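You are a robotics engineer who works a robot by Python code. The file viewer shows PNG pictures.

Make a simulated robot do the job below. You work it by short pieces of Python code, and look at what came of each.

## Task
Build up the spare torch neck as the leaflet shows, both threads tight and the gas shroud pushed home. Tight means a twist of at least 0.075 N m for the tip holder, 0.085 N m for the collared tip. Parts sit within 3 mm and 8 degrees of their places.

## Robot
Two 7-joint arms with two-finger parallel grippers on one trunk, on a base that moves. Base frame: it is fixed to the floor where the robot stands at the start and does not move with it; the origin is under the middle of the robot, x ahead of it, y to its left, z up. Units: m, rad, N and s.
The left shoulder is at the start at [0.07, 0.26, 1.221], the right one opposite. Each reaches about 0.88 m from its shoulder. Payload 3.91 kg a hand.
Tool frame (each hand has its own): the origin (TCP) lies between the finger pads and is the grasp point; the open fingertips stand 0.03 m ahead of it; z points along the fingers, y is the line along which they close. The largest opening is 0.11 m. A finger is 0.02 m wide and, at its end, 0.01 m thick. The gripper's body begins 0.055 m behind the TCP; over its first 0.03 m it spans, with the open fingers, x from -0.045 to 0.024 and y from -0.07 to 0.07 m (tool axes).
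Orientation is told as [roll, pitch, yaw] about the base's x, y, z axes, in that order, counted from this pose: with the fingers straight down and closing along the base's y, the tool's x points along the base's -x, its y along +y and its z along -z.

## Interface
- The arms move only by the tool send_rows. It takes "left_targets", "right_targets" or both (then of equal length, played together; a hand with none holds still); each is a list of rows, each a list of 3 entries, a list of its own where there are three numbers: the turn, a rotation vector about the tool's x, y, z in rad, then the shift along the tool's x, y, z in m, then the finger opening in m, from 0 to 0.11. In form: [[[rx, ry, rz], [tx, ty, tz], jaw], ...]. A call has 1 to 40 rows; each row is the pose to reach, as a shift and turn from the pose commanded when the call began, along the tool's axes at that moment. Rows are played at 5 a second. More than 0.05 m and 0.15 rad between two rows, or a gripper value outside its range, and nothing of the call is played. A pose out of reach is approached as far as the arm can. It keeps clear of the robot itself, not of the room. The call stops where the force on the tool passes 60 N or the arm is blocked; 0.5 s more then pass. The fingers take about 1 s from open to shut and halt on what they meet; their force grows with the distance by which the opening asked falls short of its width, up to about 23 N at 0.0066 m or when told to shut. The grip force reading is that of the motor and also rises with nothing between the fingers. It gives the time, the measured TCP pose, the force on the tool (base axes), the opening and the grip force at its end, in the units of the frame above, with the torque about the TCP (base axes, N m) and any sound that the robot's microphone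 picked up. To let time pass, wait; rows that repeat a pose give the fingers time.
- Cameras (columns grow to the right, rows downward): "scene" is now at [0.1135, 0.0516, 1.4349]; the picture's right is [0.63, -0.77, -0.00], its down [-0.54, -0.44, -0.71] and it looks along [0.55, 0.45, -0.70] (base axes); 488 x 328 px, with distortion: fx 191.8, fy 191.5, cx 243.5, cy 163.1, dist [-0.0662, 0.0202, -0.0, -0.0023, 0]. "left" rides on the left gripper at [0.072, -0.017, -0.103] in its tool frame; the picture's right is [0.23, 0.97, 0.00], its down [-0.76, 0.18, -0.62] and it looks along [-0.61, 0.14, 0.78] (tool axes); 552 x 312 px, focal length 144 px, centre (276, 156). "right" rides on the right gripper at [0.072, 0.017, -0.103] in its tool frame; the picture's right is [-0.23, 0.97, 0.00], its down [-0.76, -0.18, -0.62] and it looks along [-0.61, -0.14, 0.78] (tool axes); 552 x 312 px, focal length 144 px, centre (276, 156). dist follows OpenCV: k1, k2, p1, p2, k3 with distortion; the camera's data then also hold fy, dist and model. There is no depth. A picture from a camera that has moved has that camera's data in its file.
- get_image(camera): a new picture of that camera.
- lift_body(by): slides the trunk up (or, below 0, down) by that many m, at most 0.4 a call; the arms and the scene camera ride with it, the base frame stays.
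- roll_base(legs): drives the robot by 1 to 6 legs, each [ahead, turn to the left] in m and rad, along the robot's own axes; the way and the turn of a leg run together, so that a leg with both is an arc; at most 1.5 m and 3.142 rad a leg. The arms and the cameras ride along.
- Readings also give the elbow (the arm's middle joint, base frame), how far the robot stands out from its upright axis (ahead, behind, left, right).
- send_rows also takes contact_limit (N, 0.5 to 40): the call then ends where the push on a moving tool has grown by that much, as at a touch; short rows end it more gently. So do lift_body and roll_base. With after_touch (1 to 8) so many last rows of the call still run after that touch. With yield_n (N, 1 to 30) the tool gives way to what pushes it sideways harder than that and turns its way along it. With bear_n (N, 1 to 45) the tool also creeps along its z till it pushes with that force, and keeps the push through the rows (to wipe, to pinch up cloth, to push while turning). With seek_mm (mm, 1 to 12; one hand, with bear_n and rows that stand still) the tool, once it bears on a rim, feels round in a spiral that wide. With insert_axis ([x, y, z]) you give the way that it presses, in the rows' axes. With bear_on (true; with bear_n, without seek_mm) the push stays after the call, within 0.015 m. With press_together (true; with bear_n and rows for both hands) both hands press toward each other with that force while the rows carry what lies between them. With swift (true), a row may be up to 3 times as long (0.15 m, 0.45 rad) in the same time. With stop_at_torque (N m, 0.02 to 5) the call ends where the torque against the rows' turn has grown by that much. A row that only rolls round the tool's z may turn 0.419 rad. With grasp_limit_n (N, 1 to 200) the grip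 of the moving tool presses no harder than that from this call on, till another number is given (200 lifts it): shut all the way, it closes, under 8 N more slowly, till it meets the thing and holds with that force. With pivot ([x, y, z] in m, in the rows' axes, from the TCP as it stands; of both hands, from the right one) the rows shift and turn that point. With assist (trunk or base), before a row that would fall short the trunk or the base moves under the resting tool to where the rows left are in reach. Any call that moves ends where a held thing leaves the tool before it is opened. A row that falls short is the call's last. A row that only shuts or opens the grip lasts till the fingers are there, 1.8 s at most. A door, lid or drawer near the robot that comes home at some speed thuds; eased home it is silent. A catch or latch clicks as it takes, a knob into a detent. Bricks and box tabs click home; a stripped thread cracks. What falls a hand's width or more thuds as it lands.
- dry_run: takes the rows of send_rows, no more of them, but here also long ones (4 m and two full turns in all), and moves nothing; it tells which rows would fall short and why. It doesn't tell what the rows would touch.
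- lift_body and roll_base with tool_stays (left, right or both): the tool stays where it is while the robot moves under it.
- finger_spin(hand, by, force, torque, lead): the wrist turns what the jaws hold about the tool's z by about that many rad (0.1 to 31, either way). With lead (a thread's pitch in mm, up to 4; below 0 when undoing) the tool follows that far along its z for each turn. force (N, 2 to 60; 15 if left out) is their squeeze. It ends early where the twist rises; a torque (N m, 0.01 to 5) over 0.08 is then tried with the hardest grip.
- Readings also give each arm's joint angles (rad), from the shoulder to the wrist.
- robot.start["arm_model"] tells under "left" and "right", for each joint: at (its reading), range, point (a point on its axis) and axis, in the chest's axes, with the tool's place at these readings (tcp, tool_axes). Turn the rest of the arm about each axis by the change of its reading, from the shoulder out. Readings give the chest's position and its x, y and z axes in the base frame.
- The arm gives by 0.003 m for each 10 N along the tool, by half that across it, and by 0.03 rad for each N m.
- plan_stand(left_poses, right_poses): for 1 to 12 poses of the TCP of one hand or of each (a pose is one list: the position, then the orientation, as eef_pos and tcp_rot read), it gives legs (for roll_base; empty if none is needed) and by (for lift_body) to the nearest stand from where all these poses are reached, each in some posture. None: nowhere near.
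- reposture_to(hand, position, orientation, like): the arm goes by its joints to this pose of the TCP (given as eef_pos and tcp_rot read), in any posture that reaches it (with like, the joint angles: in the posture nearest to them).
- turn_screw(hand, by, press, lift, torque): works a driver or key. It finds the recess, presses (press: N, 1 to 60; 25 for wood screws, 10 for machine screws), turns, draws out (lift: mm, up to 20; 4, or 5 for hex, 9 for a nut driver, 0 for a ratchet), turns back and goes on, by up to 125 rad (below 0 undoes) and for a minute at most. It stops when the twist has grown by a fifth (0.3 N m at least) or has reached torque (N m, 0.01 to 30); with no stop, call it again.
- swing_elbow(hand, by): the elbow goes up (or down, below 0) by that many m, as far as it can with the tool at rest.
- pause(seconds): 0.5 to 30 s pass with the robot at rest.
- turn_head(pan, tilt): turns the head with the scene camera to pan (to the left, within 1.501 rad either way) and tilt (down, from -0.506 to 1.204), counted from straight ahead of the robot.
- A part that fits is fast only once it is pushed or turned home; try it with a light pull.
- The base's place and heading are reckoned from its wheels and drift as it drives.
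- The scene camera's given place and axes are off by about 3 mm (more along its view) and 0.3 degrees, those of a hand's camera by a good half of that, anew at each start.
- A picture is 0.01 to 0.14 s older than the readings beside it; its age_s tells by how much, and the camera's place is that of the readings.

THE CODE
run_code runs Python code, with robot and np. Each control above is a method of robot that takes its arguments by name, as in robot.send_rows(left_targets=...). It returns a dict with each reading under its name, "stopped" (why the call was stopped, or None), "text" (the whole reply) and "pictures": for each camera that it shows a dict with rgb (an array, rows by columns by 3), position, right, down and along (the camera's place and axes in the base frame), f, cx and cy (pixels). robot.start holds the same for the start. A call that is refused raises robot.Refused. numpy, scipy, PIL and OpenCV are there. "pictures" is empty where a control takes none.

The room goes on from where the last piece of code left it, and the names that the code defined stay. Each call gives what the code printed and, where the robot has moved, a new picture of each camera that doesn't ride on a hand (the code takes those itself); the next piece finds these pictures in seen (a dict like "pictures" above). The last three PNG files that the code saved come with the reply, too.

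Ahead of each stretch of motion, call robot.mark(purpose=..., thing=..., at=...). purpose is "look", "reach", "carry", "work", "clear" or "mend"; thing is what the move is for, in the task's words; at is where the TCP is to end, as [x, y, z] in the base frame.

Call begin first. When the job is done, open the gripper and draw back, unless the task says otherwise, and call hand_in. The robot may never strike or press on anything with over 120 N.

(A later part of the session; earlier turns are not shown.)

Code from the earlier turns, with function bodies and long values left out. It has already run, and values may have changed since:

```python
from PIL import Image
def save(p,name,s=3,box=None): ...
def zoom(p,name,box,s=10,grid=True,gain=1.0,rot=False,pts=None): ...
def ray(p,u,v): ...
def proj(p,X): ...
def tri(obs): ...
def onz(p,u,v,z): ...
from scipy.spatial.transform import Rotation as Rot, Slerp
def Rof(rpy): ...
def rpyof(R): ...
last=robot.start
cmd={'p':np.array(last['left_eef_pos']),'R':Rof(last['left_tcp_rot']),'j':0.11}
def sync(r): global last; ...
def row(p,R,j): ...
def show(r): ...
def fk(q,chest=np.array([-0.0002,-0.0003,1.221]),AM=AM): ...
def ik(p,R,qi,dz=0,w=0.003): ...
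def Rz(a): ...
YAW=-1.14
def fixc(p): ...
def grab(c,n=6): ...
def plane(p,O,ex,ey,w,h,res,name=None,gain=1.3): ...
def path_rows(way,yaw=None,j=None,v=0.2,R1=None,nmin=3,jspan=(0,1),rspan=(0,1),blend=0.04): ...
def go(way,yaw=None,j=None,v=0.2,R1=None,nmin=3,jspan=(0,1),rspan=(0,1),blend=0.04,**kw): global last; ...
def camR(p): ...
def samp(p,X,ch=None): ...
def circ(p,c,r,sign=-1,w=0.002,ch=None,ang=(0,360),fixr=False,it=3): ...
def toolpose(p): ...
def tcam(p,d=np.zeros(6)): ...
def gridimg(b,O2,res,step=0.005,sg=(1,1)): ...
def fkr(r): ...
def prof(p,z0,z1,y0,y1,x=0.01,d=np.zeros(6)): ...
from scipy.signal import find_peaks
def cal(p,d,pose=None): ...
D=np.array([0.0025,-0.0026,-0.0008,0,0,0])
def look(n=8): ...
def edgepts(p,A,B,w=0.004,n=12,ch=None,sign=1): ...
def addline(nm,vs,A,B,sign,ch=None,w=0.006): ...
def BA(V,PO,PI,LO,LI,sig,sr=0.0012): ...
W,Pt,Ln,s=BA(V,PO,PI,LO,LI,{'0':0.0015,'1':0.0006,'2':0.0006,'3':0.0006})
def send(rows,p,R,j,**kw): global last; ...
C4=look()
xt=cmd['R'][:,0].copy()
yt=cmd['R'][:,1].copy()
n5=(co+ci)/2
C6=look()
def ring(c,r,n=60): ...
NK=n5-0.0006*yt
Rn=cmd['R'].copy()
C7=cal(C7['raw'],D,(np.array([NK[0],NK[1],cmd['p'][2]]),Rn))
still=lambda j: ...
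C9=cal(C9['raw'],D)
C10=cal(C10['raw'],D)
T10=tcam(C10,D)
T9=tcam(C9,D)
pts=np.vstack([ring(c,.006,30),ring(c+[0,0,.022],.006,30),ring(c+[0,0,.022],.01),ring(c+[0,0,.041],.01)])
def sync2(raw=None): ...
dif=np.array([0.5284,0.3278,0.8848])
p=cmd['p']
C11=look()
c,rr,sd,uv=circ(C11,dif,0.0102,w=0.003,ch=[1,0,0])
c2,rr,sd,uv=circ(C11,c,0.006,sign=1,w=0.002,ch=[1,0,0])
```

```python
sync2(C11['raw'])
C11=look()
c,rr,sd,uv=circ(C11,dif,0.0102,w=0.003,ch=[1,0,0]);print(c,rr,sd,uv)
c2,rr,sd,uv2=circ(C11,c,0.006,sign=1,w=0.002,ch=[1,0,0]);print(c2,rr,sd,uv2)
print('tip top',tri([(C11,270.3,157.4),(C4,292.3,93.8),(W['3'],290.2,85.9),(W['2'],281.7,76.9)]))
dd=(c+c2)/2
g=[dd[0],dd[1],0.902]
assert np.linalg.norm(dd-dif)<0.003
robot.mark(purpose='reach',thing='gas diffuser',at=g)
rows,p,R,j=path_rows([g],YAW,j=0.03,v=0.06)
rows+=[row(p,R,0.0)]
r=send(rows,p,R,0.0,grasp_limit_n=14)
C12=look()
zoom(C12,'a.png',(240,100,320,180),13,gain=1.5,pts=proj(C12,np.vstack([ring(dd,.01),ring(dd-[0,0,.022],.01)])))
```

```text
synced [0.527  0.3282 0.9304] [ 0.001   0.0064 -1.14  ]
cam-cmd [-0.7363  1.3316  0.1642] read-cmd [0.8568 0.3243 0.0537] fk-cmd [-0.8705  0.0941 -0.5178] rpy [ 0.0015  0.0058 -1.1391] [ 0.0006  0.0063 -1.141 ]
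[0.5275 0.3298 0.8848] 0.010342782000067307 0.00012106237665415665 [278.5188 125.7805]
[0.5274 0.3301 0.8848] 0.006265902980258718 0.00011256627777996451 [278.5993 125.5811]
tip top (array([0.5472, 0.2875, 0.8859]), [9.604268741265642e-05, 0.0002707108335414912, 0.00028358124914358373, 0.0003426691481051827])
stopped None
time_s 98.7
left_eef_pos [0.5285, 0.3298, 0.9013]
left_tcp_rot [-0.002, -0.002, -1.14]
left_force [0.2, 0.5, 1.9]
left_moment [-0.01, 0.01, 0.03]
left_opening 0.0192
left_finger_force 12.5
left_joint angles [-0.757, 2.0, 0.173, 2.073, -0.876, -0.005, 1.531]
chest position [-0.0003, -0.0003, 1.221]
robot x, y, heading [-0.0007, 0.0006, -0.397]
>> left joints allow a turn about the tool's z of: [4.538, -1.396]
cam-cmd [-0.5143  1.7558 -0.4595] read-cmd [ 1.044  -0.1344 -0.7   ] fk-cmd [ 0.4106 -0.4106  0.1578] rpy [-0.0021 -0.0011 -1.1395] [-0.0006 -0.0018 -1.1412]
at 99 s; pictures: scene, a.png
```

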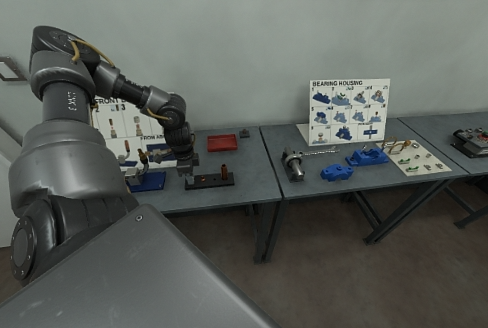

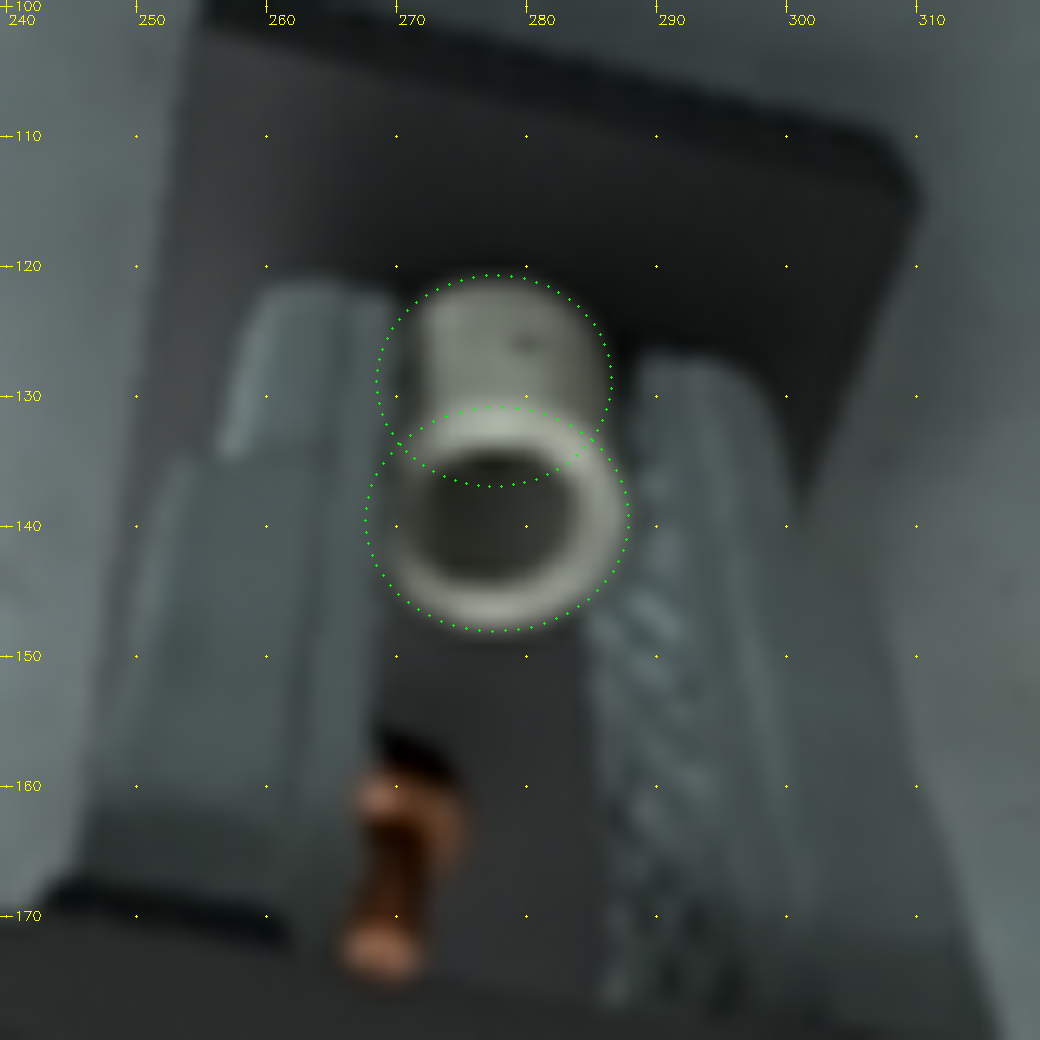

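```python
pre=np.array([NK[0],NK[1],1.074])-xt*0.06
robot.mark(purpose='carry',thing='gas diffuser',at=pre.tolist())
r=go([[g[0],g[1],1.04],pre],v=0.18,blend=0.08)
C13=look()
HT=np.array([NK[0],NK[1],1.0187])
ci,ri,sd,uvi=circ(C13,HT,0.004,sign=1,w=0.0018,ch=[1,0,0]);print(ci,ri,sd,uvi)
co,ro,sd,uvo=circ(C13,NK,0.01,w=0.002,ch=[1,0,0]);print(co,ro,sd,uvo)
T=tcam(C13,D)
c,rr,sd,uv=circ(T,[0,0,.0172],0.0062,sign=1,w=0.002,ch=[1,0,0]);print('in hand',c,rr,sd,uv)
c,rr,sd,uv=circ(tcam(C12,D),[0,0,.0172],0.0062,sign=1,w=0.002,ch=[1,0,0]);print('in hand before',c,rr,sd,uv)
p0=cmd['p']
zoom(C13,'a.png',(255,35,325,160),9,gain=1.5,pts=proj(C13,np.vstack([ring(ci,ri,20),ring(co,ro,30),ring(p0-[0,0,.0172],.01,30),ring(p0-[0,0,.0392],.01,30)])))
```

```text
stopped None
time_s 101.2
left_eef_pos [0.5188, 0.4236, 1.0739]
left_tcp_rot [-0.002, -0.003, -1.14]
left_force [0.1, 0.1, -0.3]
left_moment [0.02, 0.04, 0.03]
left_opening 0.0192
left_finger_force 12.7
left_joint angles [0.122, 2.075, -0.293, 2.007, -1.21, 0.391, 1.229]
chest position [-0.0002, -0.0004, 1.2212]
robot x, y, heading [-0.0007, 0.0006, -0.397]
>> left joints allow a turn about the tool's z of: [4.363, -1.745]
cam-cmd [-1.0075  2.108  -0.7977] read-cmd [ 0.1616  0.0562 -0.1   ] fk-cmd [-0.9395  0.3158 -0.8119] rpy [-0.001  -0.003  -1.1396] [-0.0026 -0.0034 -1.1415]
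[0.4933 0.4774 1.0187] 0.0037314997696838103 0.0004311331172307335 [291.5134  65.6683]
[0.493  0.4779 0.997 ] 0.010310130401761604 0.00048083183776718763 [289.8339  62.26  ]
in hand [-0.0001 -0.0004  0.0172] 0.006003413272035174 0.0004518473293796315 [277.3132 139.7519]
in hand before [ 0.0004 -0.0002  0.0172] 0.006217459286991034 0.0003517977289345612 [277.6319 139.4455]
at 101 s; pictures: scene, a.png
```

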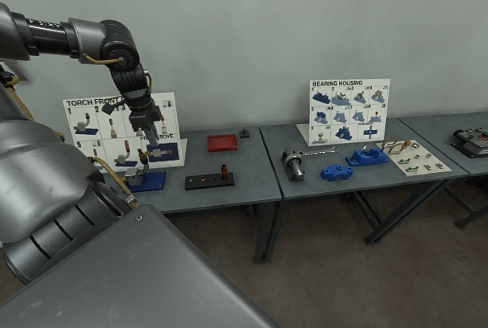

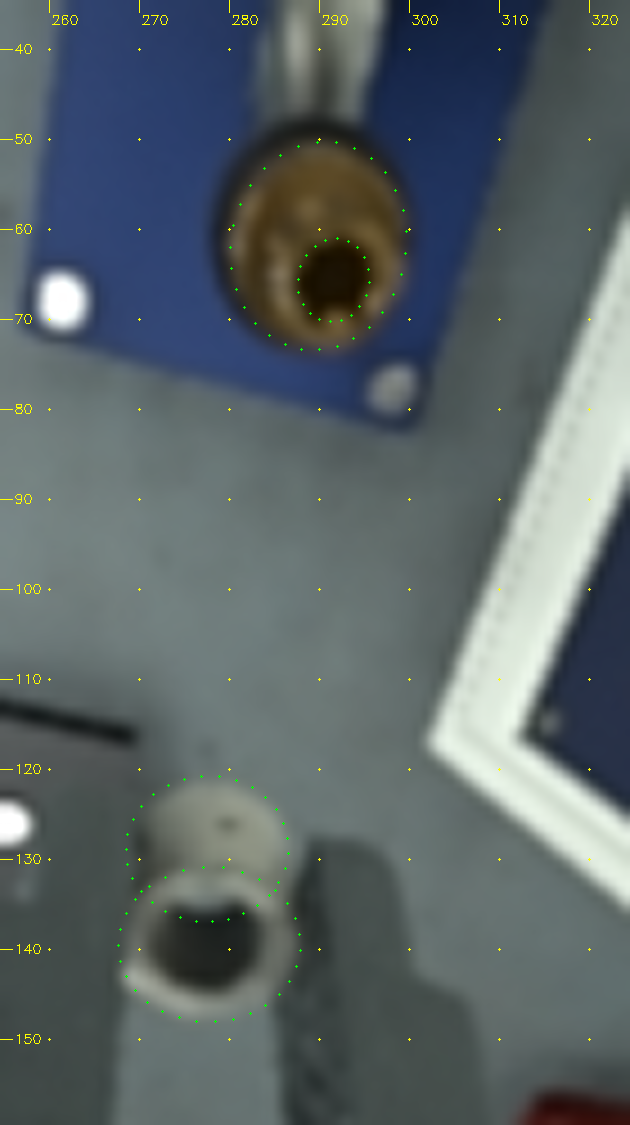

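```python
n13=(ci+co)/2-0.0004*yt
t=[n13[0],n13[1],1.068]
robot.mark(purpose='carry',thing='gas diffuser',at=t)
r=go([t],v=0.12)
C14=look()
p0=cmd['p']
def at(z,c=None): 
    c=cmd['p'] if c is None else c
    return np.array([c[0],c[1],z])
pts=np.vstack([ring(at(.997),.0095),ring(at(.978),.0095),ring(at(.978),.0125),ring(at(1.0187),.0058,30),ring(p0-[0,0,.0172],.01,30),ring(p0-[0,0,.0392],.01,30)])
zoom(C14,'a.png',(255,95,300,152),21,gain=1.8,pts=proj(C14,pts))
def side(p,c,z1,z0,w=0.02,res=0.0001,gain=1.8):
    # picture on the upright plane through c that faces the camera
    d=np.array(c)-p['position'];d[2]=0;d/=np.linalg.norm(d);e=np.array([d[1],-d[0],0])
    return gridimg(plane(p,at(z1,c)-e*w,e,[0,0,-1],2*w,z1-z0,res,gain=gain),(-w,z1),res,0.005,(1,-1))
def sil(p,c,z0,z1,w=0.018,ch=None,h=2):
    d=np.array(c)-p['position'];d[2]=0;d/=np.linalg.norm(d);e=np.array([d[1],-d[0],0])
    ys=np.arange(-w,w,0.00005);zs=np.linspace(z0,z1,40)
    I=samp(p,at(0,c)+ys[None,:,None]*e+zs[:,None,None]*np.array([0,0,1]),ch).mean(0);g=np.gradient(I)*20
    pk,_=find_peaks(abs(g),height=h);return [(float(round(ys[k]*1000,2)),int(g[k])) for k in pk],e
print(sil(C14,p0,0.968,0.978,ch=[0,0,1]));print(sil(C7,NK,0.968,0.978,ch=[0,0,1]));print(sil(C6,n5,0.968,0.978,ch=[0,0,1]))
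Image.fromarray(np.hstack([side(C14,p0,1.07,0.94),side(C6,n5,1.07,0.94),side(C7,NK,1.07,0.94)])).save('b.png')
```

```text
stopped None
time_s 102.4
left_eef_pos [0.4929, 0.4801, 1.0676]
left_tcp_rot [0.001, -0.004, -1.141]
left_force [-0.7, 0.4, -0.5]
left_moment [-0.01, -0.01, -0.02]
left_opening 0.0192
left_finger_force 12.6
left_joint angles [0.335, 2.098, -0.572, 1.967, -1.196, 0.387, 1.061]
chest position [-0.0004, -0.0002, 1.2212]
robot x, y, heading [-0.0007, 0.0006, -0.397]
>> left joints allow a turn about the tool's z of: [4.189, -1.92]
cam-cmd [ 0.6438  2.8383 -0.6364] read-cmd [ 0.1399  2.6355 -0.4   ] fk-cmd [-0.7068  0.8148 -0.3169] rpy [-0.0003 -0.0051 -1.1392] [-0.0009 -0.005  -1.1413]
([(-14.4, -20), (-8.5, -4), (-2.85, 2), (7.6, 7), (11.9, 13)], array([-0.7732, -0.6341,  0.    ]))
([(-12.7, -23), (-10.25, 11), (-7.5, -6), (4.9, 2), (8.1, 4), (12.55, 14)], array([-0.7732, -0.6341,  0.    ]))
([(-12.2, -19), (-9.55, 8), (-6.85, -7), (9.65, 6), (13.35, 9)], array([-0.7732, -0.6341,  0.    ]))
at 102 s; pictures: scene, a.png, b.png
```

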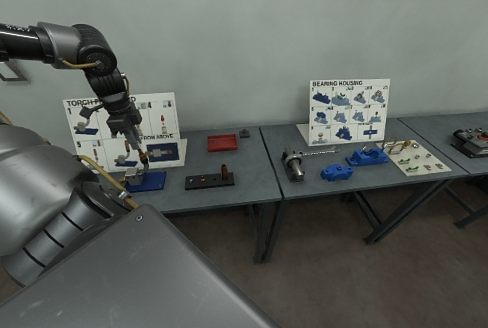

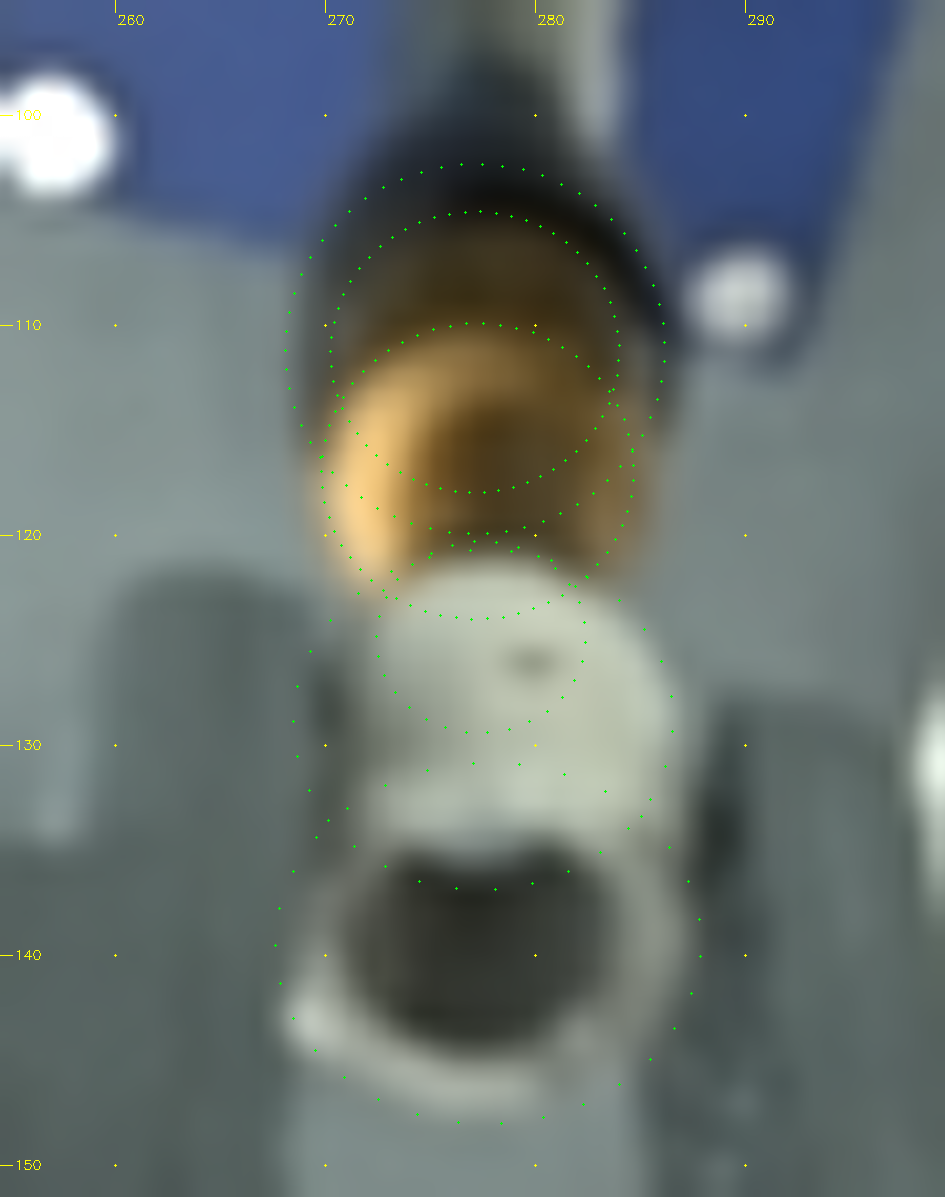

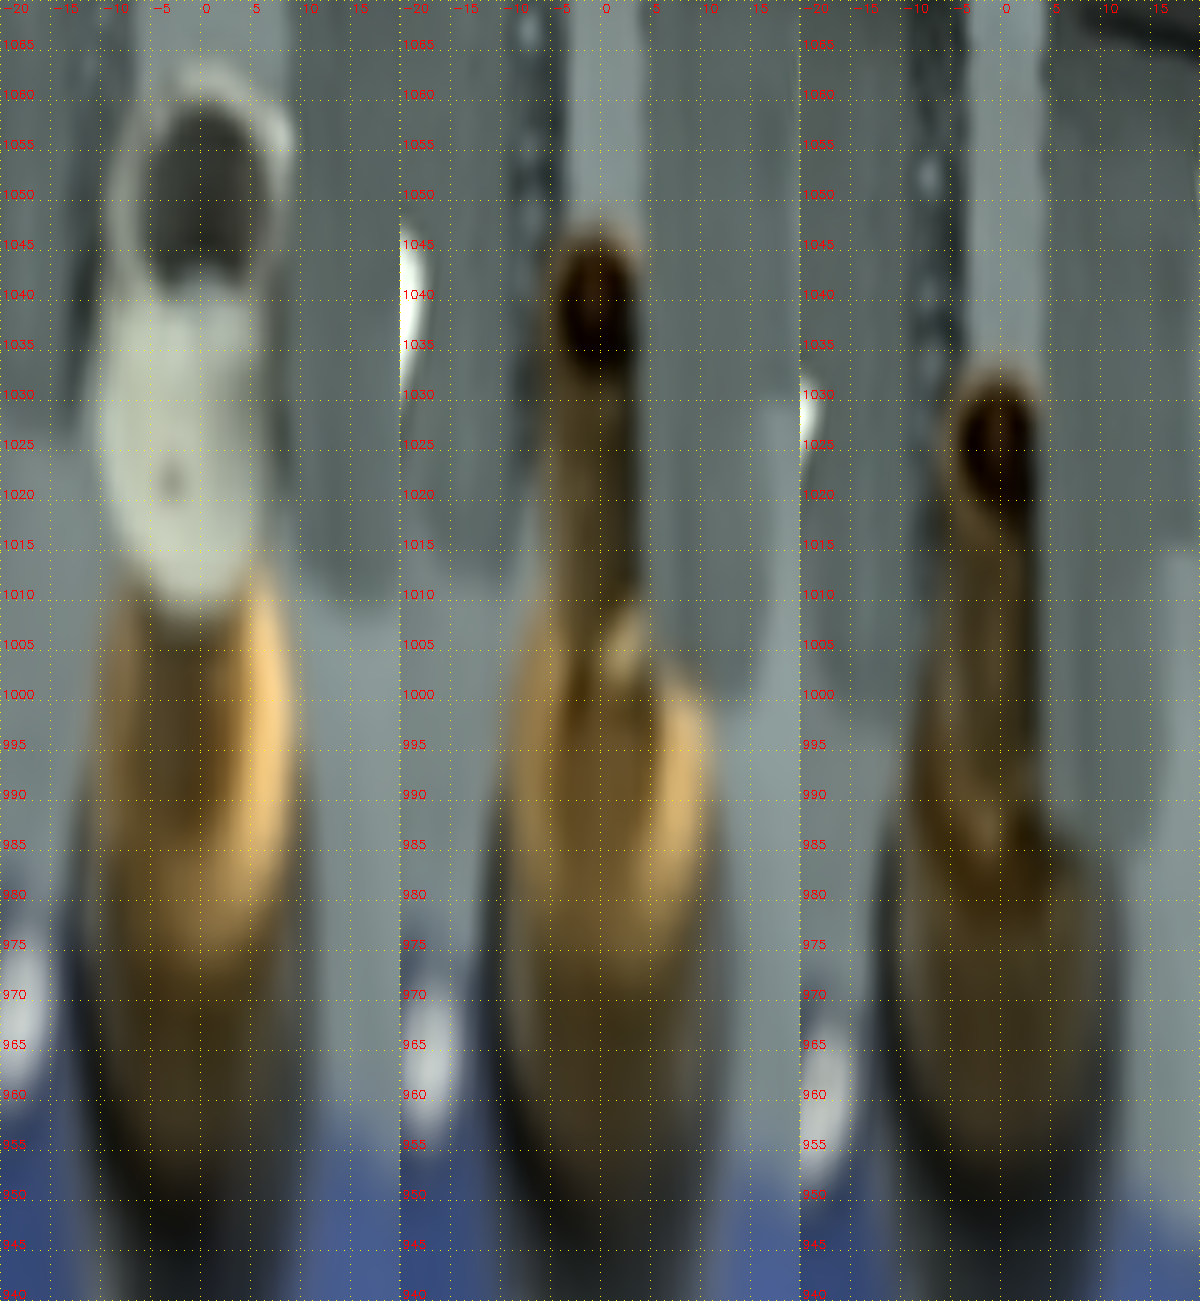

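```python
cmd['R']=Rof([-0.0005,-0.004,YAW])
NK2=np.array([0.4938,0.4776,0.997])
robot.mark(purpose='carry',thing='gas diffuser',at=[NK2[0],NK2[1],1.036])
zs=[1.066,1.063,1.0605,1.059,1.0575,1.056,1.054,1.051,1.048,1.045,1.042,1.040,1.0385,1.037,1.036,1.035,1.034,1.033]
rows=[row(at(z,NK2),Rn,0) for z in zs]
r=send(rows,at(zs[-1],NK2),Rn,0,contact_limit=3)
cmd['p']=at(cmd['p'][2],NK2);cmd['R']=Rn
C15=look();p0=cmd['p']
pts=np.vstack([ring(at(.997),.01),ring(at(.978),.0125),ring(at(1.0187),.0058,30),ring(p0-[0,0,.0172],.01,30)])
zoom(C15,'a.png',(255,100,300,157),21,gain=1.8,pts=proj(C15,pts))
```

```text
stopped stopped in row 7 (left hand): the force on the tool changed by as much as was asked; the commanded pose now lies on the row's line, as far along as the tool got
time_s 104.3
left_eef_pos [0.4944, 0.4787, 1.0573]
left_tcp_rot [-0.001, -0.004, -1.141]
left_force [-0.2, 0.2, 1.1]
left_moment [0.01, 0.04, -0.03]
left_opening 0.0192
left_finger_force 13.2
left_joint angles [0.332, 2.079, -0.585, 1.965, -1.187, 0.365, 1.063]
chest position [-0.0004, -0.0002, 1.2212]
robot x, y, heading [-0.0007, 0.0006, -0.397]
>> left joints allow a turn about the tool's z of: [4.189, -1.92]
>> stopped in row 7 (left hand): the force on the tool changed by as much as was asked; the commanded pose now lies on the row's line, as far along as the tool got
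cam-cmd [ 0.3443  2.4179 -1.0584] read-cmd [0.6 1.1 0. ] fk-cmd [-0.3563  1.0966  0.3357] rpy [-0.0015 -0.0051 -1.14  ] [-0.001  -0.0048 -1.1408]
at 104 s; pictures: scene, a.png
```

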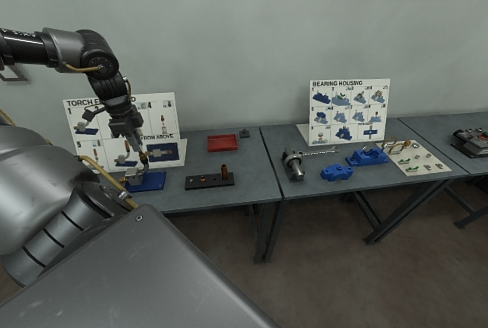

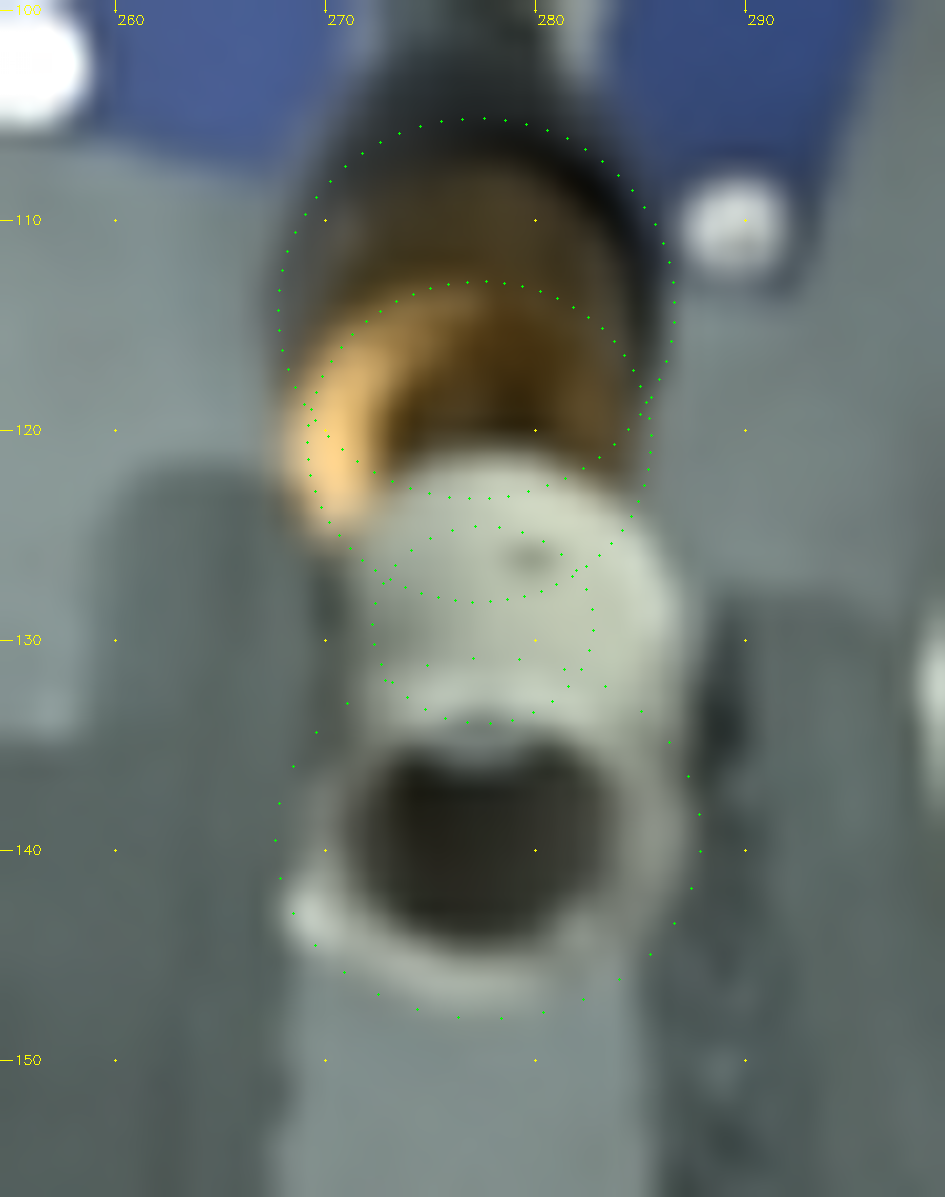

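```python
print(sil(C15,p0,0.968,0.978,ch=[0,0,1]));print(sil(C15,p0,0.994,1.0,ch=[0,0,1]));print(sil(C15,p0,1.016,1.022,ch=[0,1,0]));print(sil(C15,p0,1.038,1.042,ch=[0,1,0]))
print(sil(C12,C12['cmd'][0],0.861,0.867,ch=[0,1,0]));print(sil(C12,C12['cmd'][0],0.883,0.887,ch=[0,1,0]))
Image.fromarray(np.hstack([side(C14,C14['cmd'][0],1.07,0.94),side(C15,p0,1.07,0.94),side(C6,n5,1.07,0.94)])).save('b.png')
```

```text
([(-17.55, 3), (-12.0, -18), (-9.35, 5), (-7.0, -5), (-0.35, 3), (9.35, 6), (13.5, 9)], array([-0.7732, -0.6341,  0.    ]))
([(-9.25, -15), (-3.85, 6), (-1.85, 3), (3.3, -10), (6.15, 22), (10.7, -5), (12.9, 2)], array([-0.7732, -0.6341,  0.    ]))
([(-13.8, -6), (-11.75, 18), (-10.2, 20), (0.35, -4), (3.05, -6), (6.7, -12), (9.0, 10), (11.7, -2), (14.5, 2)], array([-0.7732, -0.6341,  0.    ]))
([(-13.4, -8), (-9.55, 21), (-5.9, -18), (-2.15, -3), (4.45, 8), (6.8, 22), (8.75, -12)], array([-0.7732, -0.6341,  0.    ]))
([(-16.4, -4), (-12.25, -17), (-9.75, 18), (-4.75, 8), (5.5, -19), (8.75, 12), (12.7, -3), (14.6, 4)], array([-0.7732, -0.6341,  0.    ]))
([(-16.4, -4), (-13.95, 2), (-11.75, -8), (-9.7, 27), (-5.8, -21), (-2.2, -2), (5.25, 6), (6.75, 5), (9.3, 8), (12.9, -4), (14.8, 3)], array([-0.7732, -0.6341,  0.    ]))
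at 104 s; pictures: b.png
```

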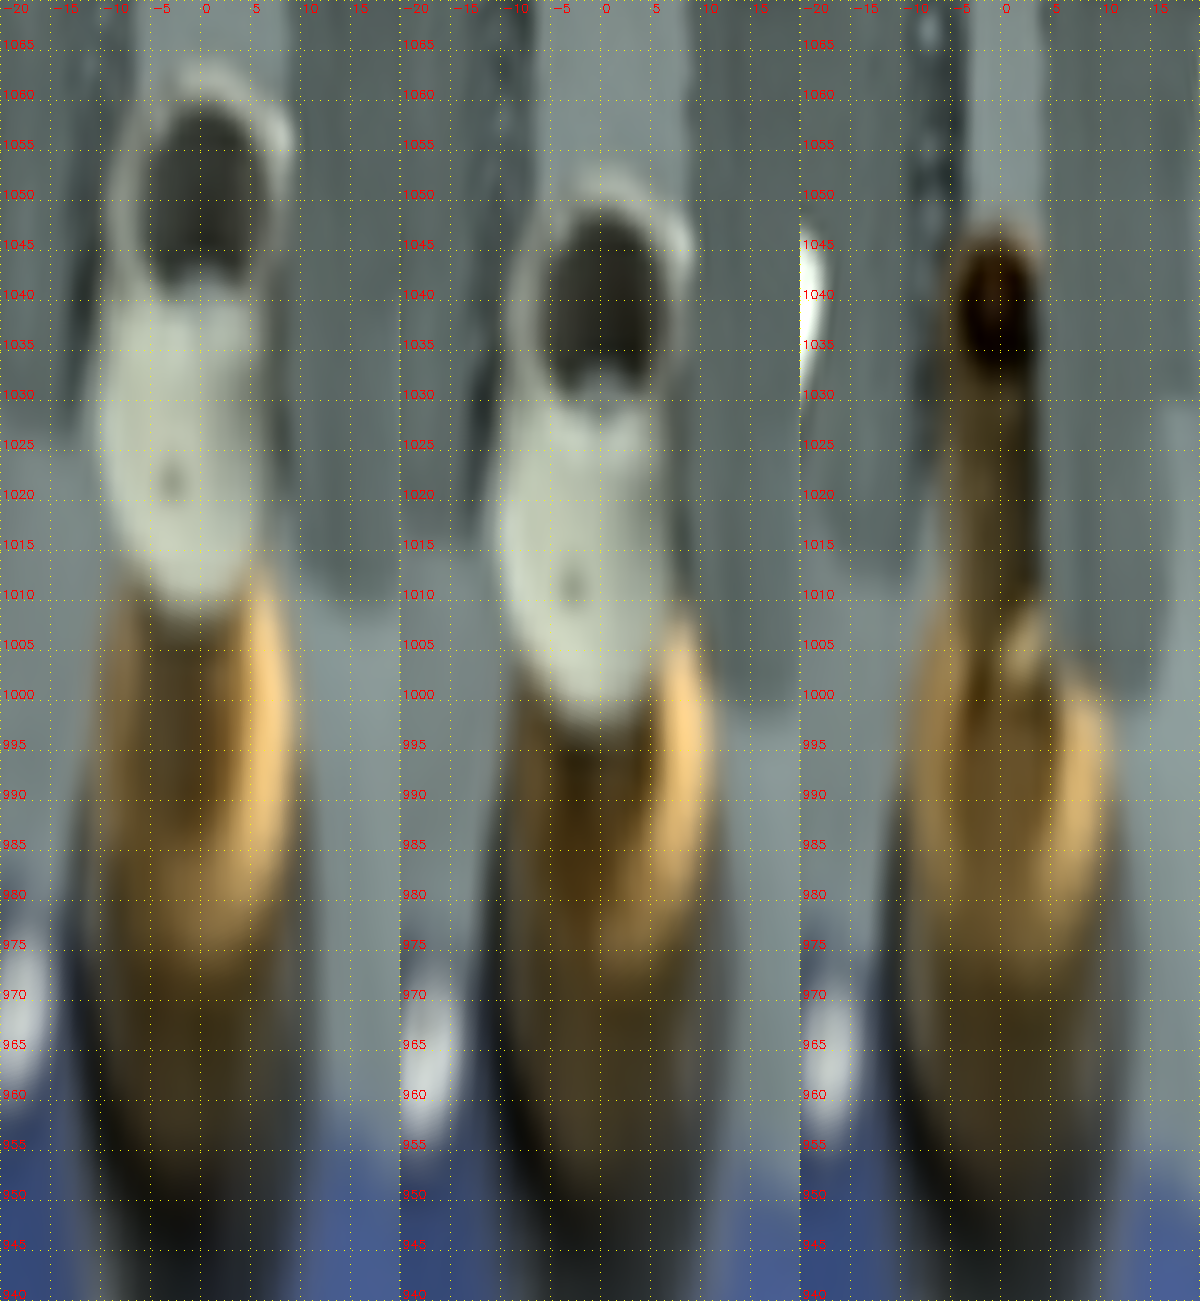

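```python
e=np.array([-0.7732,-0.6341,0])
sh=Rn.T@(e*0.0008)
rows=[[[0,0,0],(sh*min(1,k/3)).tolist(),0] for k in range(1,13)]
robot.mark(purpose='carry',thing='gas diffuser',at=[0.4932,0.4771,1.036])
r=robot.send_rows(left_targets=rows,bear_n=3);sync(r);show(r)
cmd['p']=at(cmd['p'][2],NK2+e*.0008);cmd['R']=Rn
C16=look();p0=cmd['p']
pts=np.vstack([ring(at(.997),.01),ring(at(.978),.0125),ring(at(1.0187),.0058,30),ring(p0-[0,0,.0172],.01,30)])
zoom(C16,'a.png',(255,100,300,157),21,gain=1.8,pts=proj(C16,pts))
print(sil(C16,p0,0.968,0.978,ch=[0,0,1]))
```

```text
stopped None
time_s 106.9
left_eef_pos [0.4949, 0.4789, 1.0462]
left_tcp_rot [-0.001, -0.004, -1.141]
left_force [-0.2, 0.7, -0.4]
left_moment [0.02, -0.03, 0.0]
left_opening 0.0192
left_finger_force 13.1
left_joint angles [0.335, 2.061, -0.604, 1.972, -1.175, 0.34, 1.068]
chest position [-0.0003, -0.0002, 1.2212]
robot x, y, heading [-0.0007, 0.0006, -0.397]
>> left_mean force: [-0.19, 0.31, 0.1]
>> right_mean force: [0.06, 0.1, -0.08]
>> left joints allow a turn about the tool's z of: [4.189, -1.92]
cam-cmd [ 0.7412  2.227  -0.5141] read-cmd [1.7186 1.8073 0.    ] fk-cmd [-0.0245  0.6301  0.4641] rpy [-0.002  -0.0031 -1.1415] [-0.0012 -0.0053 -1.1432]
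([(-12.65, -23), (-10.25, 12), (-7.5, -11), (8.8, 4), (12.5, 15)], array([-0.7732, -0.6341,  0.    ]))
at 107 s; pictures: scene, a.png
```

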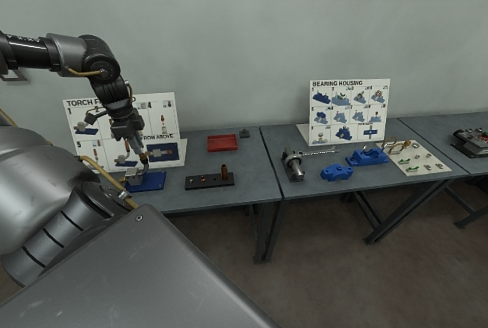

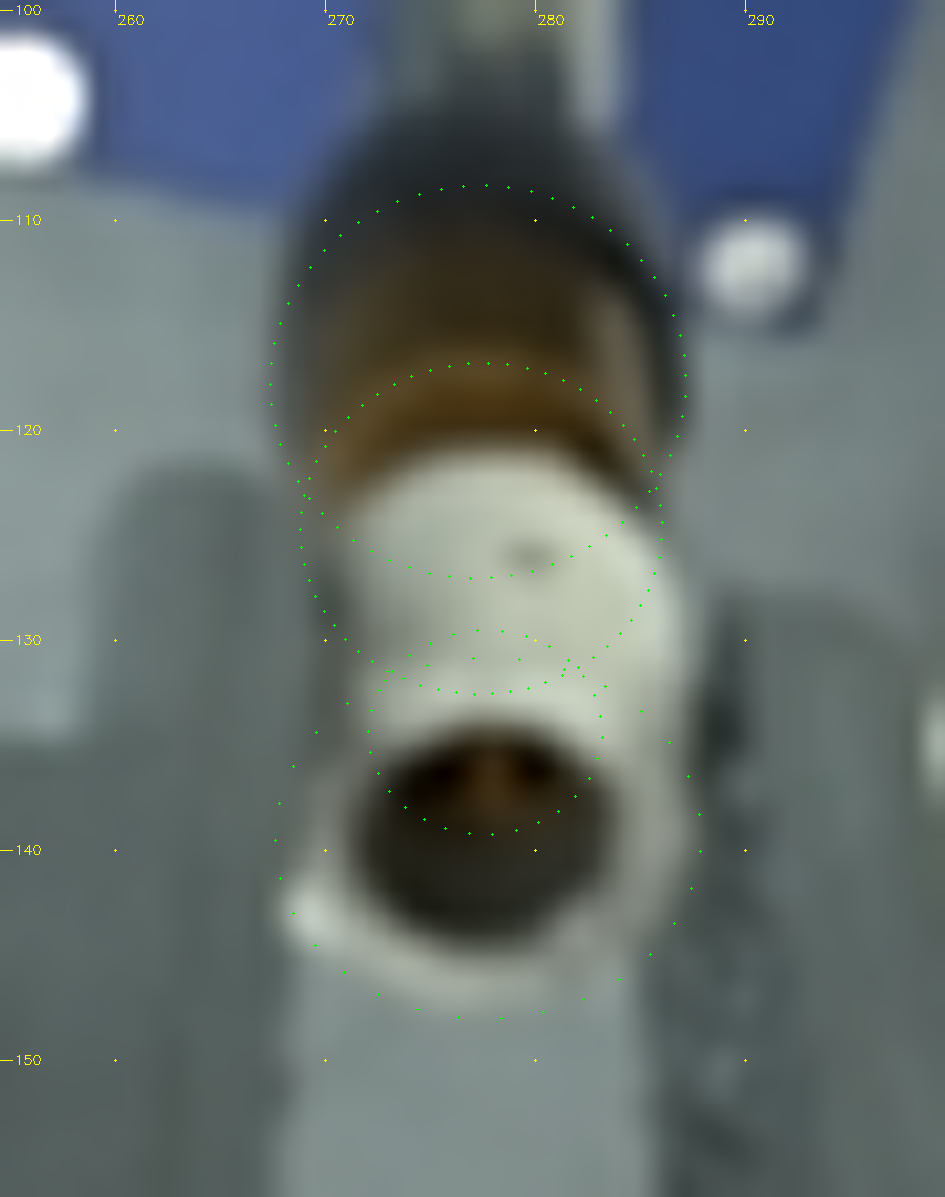

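```python
p0=cmd['p'].copy()
zs=[1.044,1.041,1.039,1.0375,1.0365,1.0355,1.0345,1.0335,1.0325,1.0315]
rows=[row(at(z,p0),Rn,0) for z in zs]
r=send(rows,at(zs[-1],p0),Rn,0,contact_limit=4)
cmd['p']=at(cmd['p'][2],p0);cmd['R']=Rn
C17=look();p0=cmd['p']
pts=np.vstack([ring(at(.997),.01),ring(at(.978),.0125),ring(at(1.0187),.0058,30),ring(p0-[0,0,.0172],.01,30)])
zoom(C17,'a.png',(255,100,300,157),21,gain=1.8,pts=proj(C17,pts))
```

```text
stopped stopped in row 9 (left hand): the force on the tool changed by as much as was asked; the commanded pose now lies on the row's line, as far along as the tool got
time_s 109.2
left_eef_pos [0.4945, 0.4777, 1.0364]
left_tcp_rot [-0.001, -0.003, -1.142]
left_force [0.1, -0.3, 0.1]
left_moment [-0.04, 0.06, 0.04]
left_opening 0.0192
left_finger_force 12.7
left_joint angles [0.335, 2.044, -0.623, 1.976, -1.164, 0.314, 1.075]
chest position [-0.0004, -0.0003, 1.2211]
robot x, y, heading [-0.0007, 0.0006, -0.397]
>> left joints allow a turn about the tool's z of: [4.189, -1.92]
>> stopped in row 9 (left hand): the force on the tool changed by as much as was asked; the commanded pose now lies on the row's line, as far along as the tool got
cam-cmd [ 0.2549  3.5361 -1.1524] read-cmd [1.3186 0.6073 0.    ] fk-cmd [-0.5698  0.7557 -0.5634] rpy [ 0.0005 -0.0005 -1.14  ] [-0.0005 -0.0021 -1.1404]
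at 109 s; pictures: scene, a.png
```

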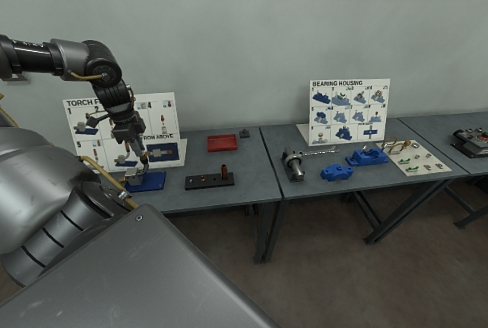

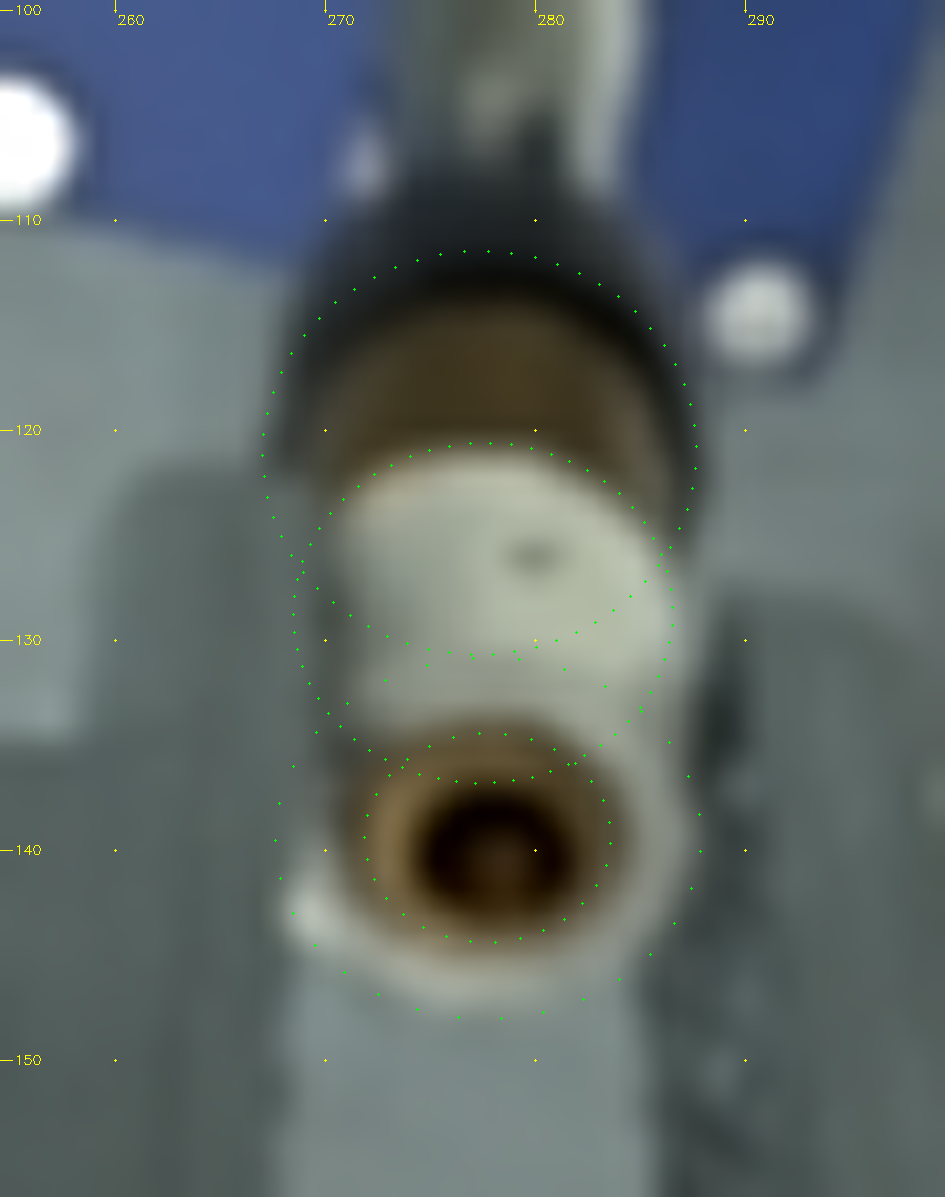

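```python
c,rr,sd,uv=circ(tcam(C17,D),[0,0,.0172],0.004,sign=1,w=0.0015,ch=[1,0,0]);print('bore',c,rr,sd,uv)
cmd['R']=Rof([-0.0005,-0.002,YAW]);cmd['p']=np.array([0.4936,0.4780,1.0362])
tip=np.array([0.5472,0.2875,0.886])
p=cmd['p'].copy()
robot.mark(purpose='clear',thing='gas diffuser',at=p.tolist())
r=send([row(p,cmd['R'],0.03)],p,cmd['R'],0.03,grasp_limit_n=200)
assert r['left_opening']>0.025
robot.mark(purpose='reach',thing='collared tip',at=[tip[0],tip[1],0.928])
r=go([at(1.09),at(1.05,tip),at(0.928,tip)],YAW,0.026,v=0.19,blend=0.05)
C18=look()
pts=np.vstack([ring(tip,.0035,20),ring(at(.8625,tip),.0075,30),ring(at(.868,tip),.0075,30)])
zoom(C18,'a.png',(255,100,300,145),24,gain=1.5,pts=proj(C18,pts))
Image.fromarray(np.hstack([side(C18,tip,.91,0.83),side(C11,tip,.91,0.83),side(C12,tip,.91,0.83)])).save('b.png')
```

```text
bore [-0.0008  0.0006  0.0172] 0.003945039699402933 0.0002072704217501618 [278.1185 140.5362]
stopped None
time_s 109.8
left_eef_pos [0.4946, 0.4778, 1.0362]
left_tcp_rot [-0.001, -0.003, -1.142]
left_force [0.2, -0.2, 0.5]
left_moment [0.01, -0.01, 0.01]
left_opening 0.0304
left_finger_force 0.0
left_joint angles [0.335, 2.044, -0.623, 1.976, -1.164, 0.314, 1.075]
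chest position [-0.0003, -0.0002, 1.2212]
robot x, y, heading [-0.0007, 0.0006, -0.397]
>> left_mean force: [0.18, -0.05, 0.13]
>> right_mean force: [0.1, -0.29, 0.01]
>> left joints allow a turn about the tool's z of: [4.189, -1.92]
stopped None
time_s 112.9
left_eef_pos [0.5471, 0.2856, 0.9276]
left_tcp_rot [0.0, 0.006, -1.14]
left_force [-0.3, 0.3, -0.7]
left_moment [-0.02, -0.01, -0.01]
left_opening 0.027
left_finger_force 0.1
left_joint angles [-0.799, 2.162, 0.229, 2.075, -0.82, 0.066, 1.669]
chest position [-0.0003, -0.0002, 1.2212]
robot x, y, heading [-0.0007, 0.0006, -0.397]
>> left joints allow a turn about the tool's z of: [4.712, -1.396]
cam-cmd [ 0.1242  0.9183 -2.5204] read-cmd [-0.1 -1.9 -0.4] fk-cmd [-0.4796 -0.6777 -1.192 ] rpy [-0.0002  0.0044 -1.1388] [ 0.001   0.0041 -1.1396]
at 113 s; pictures: scene, a.png, b.png
```

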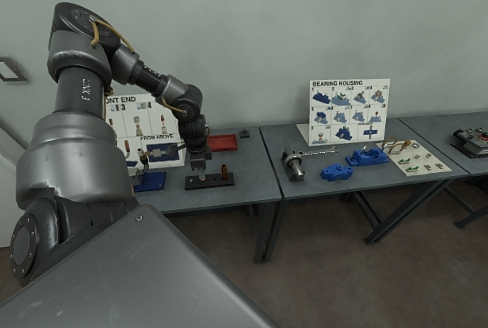

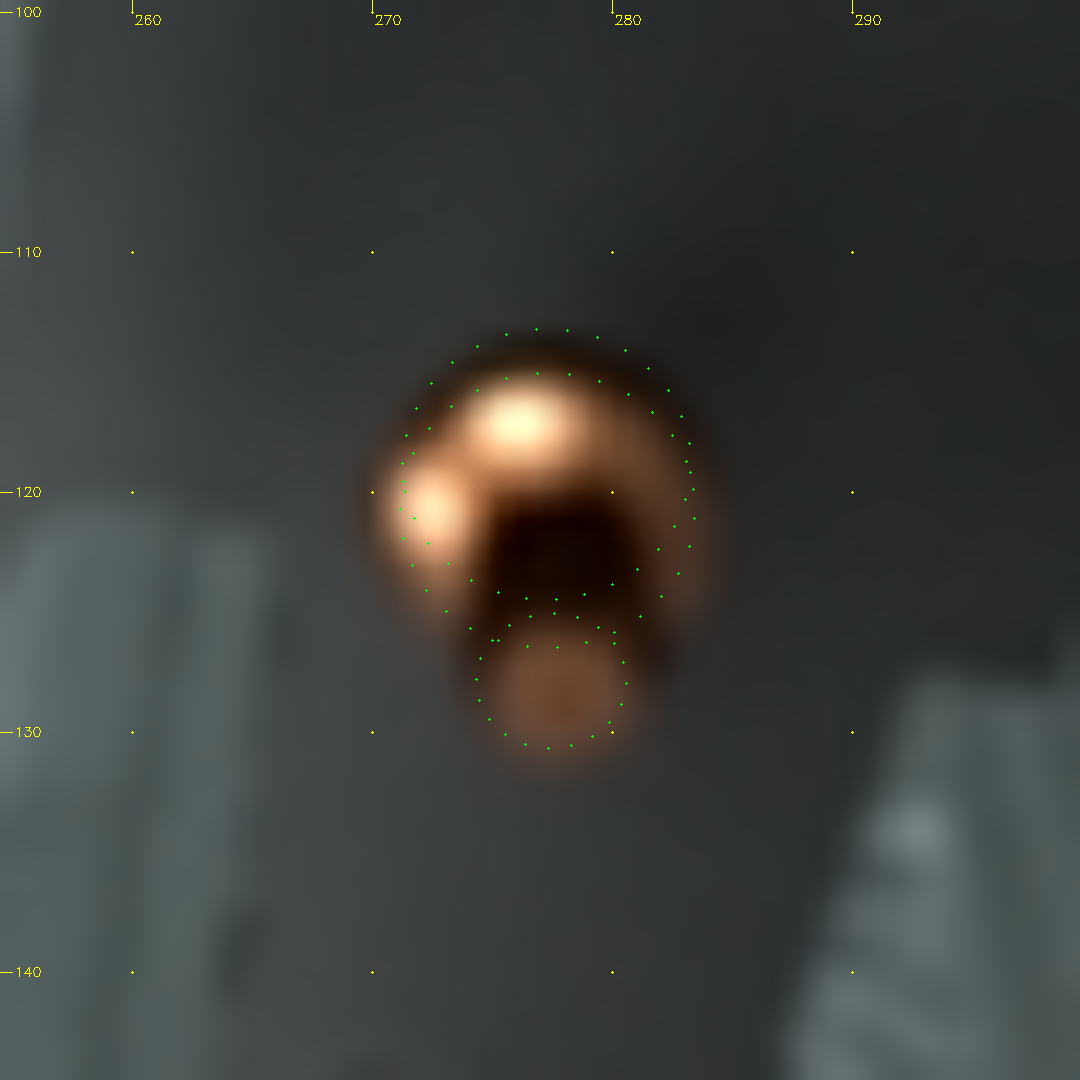

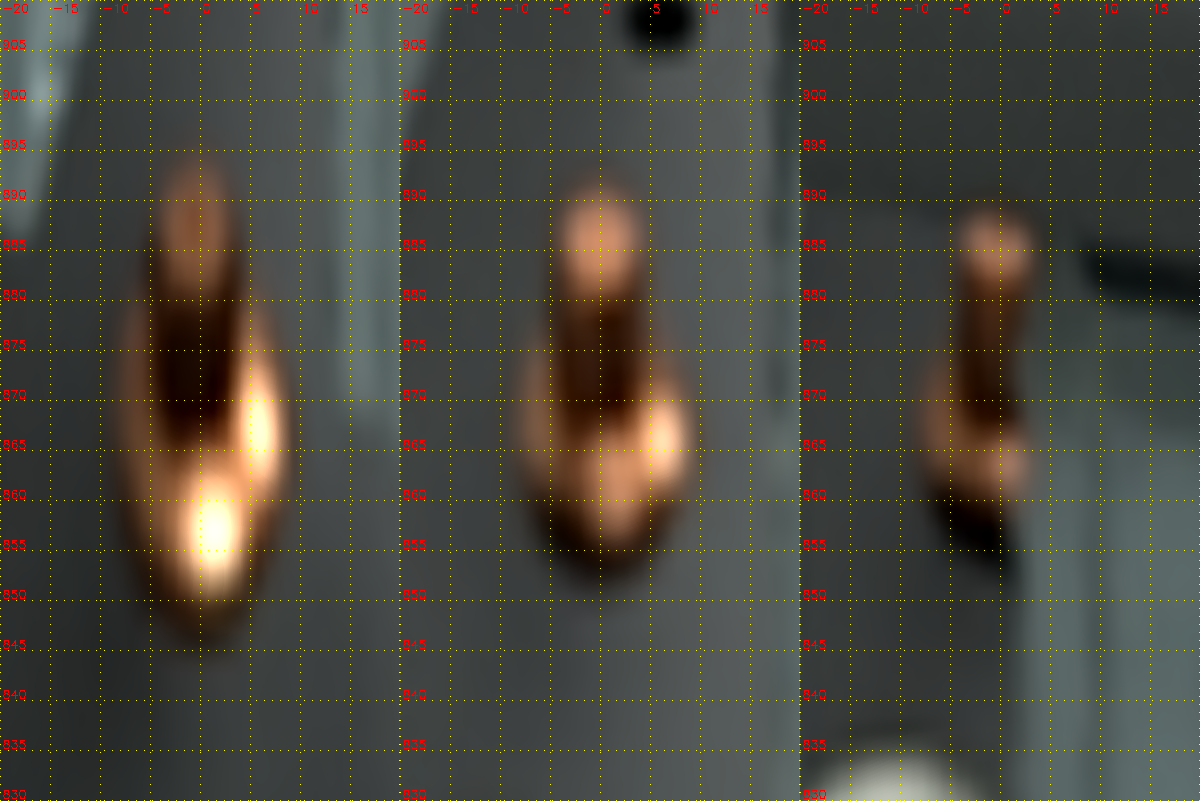

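```python
g=at(0.904,tip+0.0002*yt-0.0003*xt)
robot.mark(purpose='reach',thing='collared tip',at=g.tolist())
rows,p,R,j=path_rows([g],YAW,j=0.02,v=0.06)
rows+=[row(p,R,0.0)]
r=send(rows,p,R,0.0)
C19=look()
p0=cmd['p']
pts=np.vstack([ring(at(.886),.0035,20),ring(at(.8625),.0075,30),ring(at(.868),.0075,30)])
zoom(C19,'a.png',(255,110,300,155),24,gain=1.8,pts=proj(C19,pts))
```

```text
stopped None
time_s 114.6
left_eef_pos [0.5475, 0.2875, 0.9023]
left_tcp_rot [-0.002, 0.006, -1.142]
left_force [-0.4, 0.2, -0.6]
left_moment [0.01, -0.03, 0.01]
left_opening 0.0135
left_finger_force 22.9
left_joint angles [-0.885, 2.164, 0.244, 2.049, -0.775, 0.028, 1.658]
chest position [-0.0002, -0.0002, 1.2212]
robot x, y, heading [-0.0007, 0.0007, -0.397]
>> left joints allow a turn about the tool's z of: [4.712, -1.396]
cam-cmd [-0.0431  0.9037 -1.9004] read-cmd [-0.007   0.1891 -1.7   ] fk-cmd [-0.6206 -0.7969 -1.2303] rpy [-0.0005  0.0055 -1.1385] [-0.0007  0.0042 -1.1414]
at 115 s; pictures: scene, a.png
```

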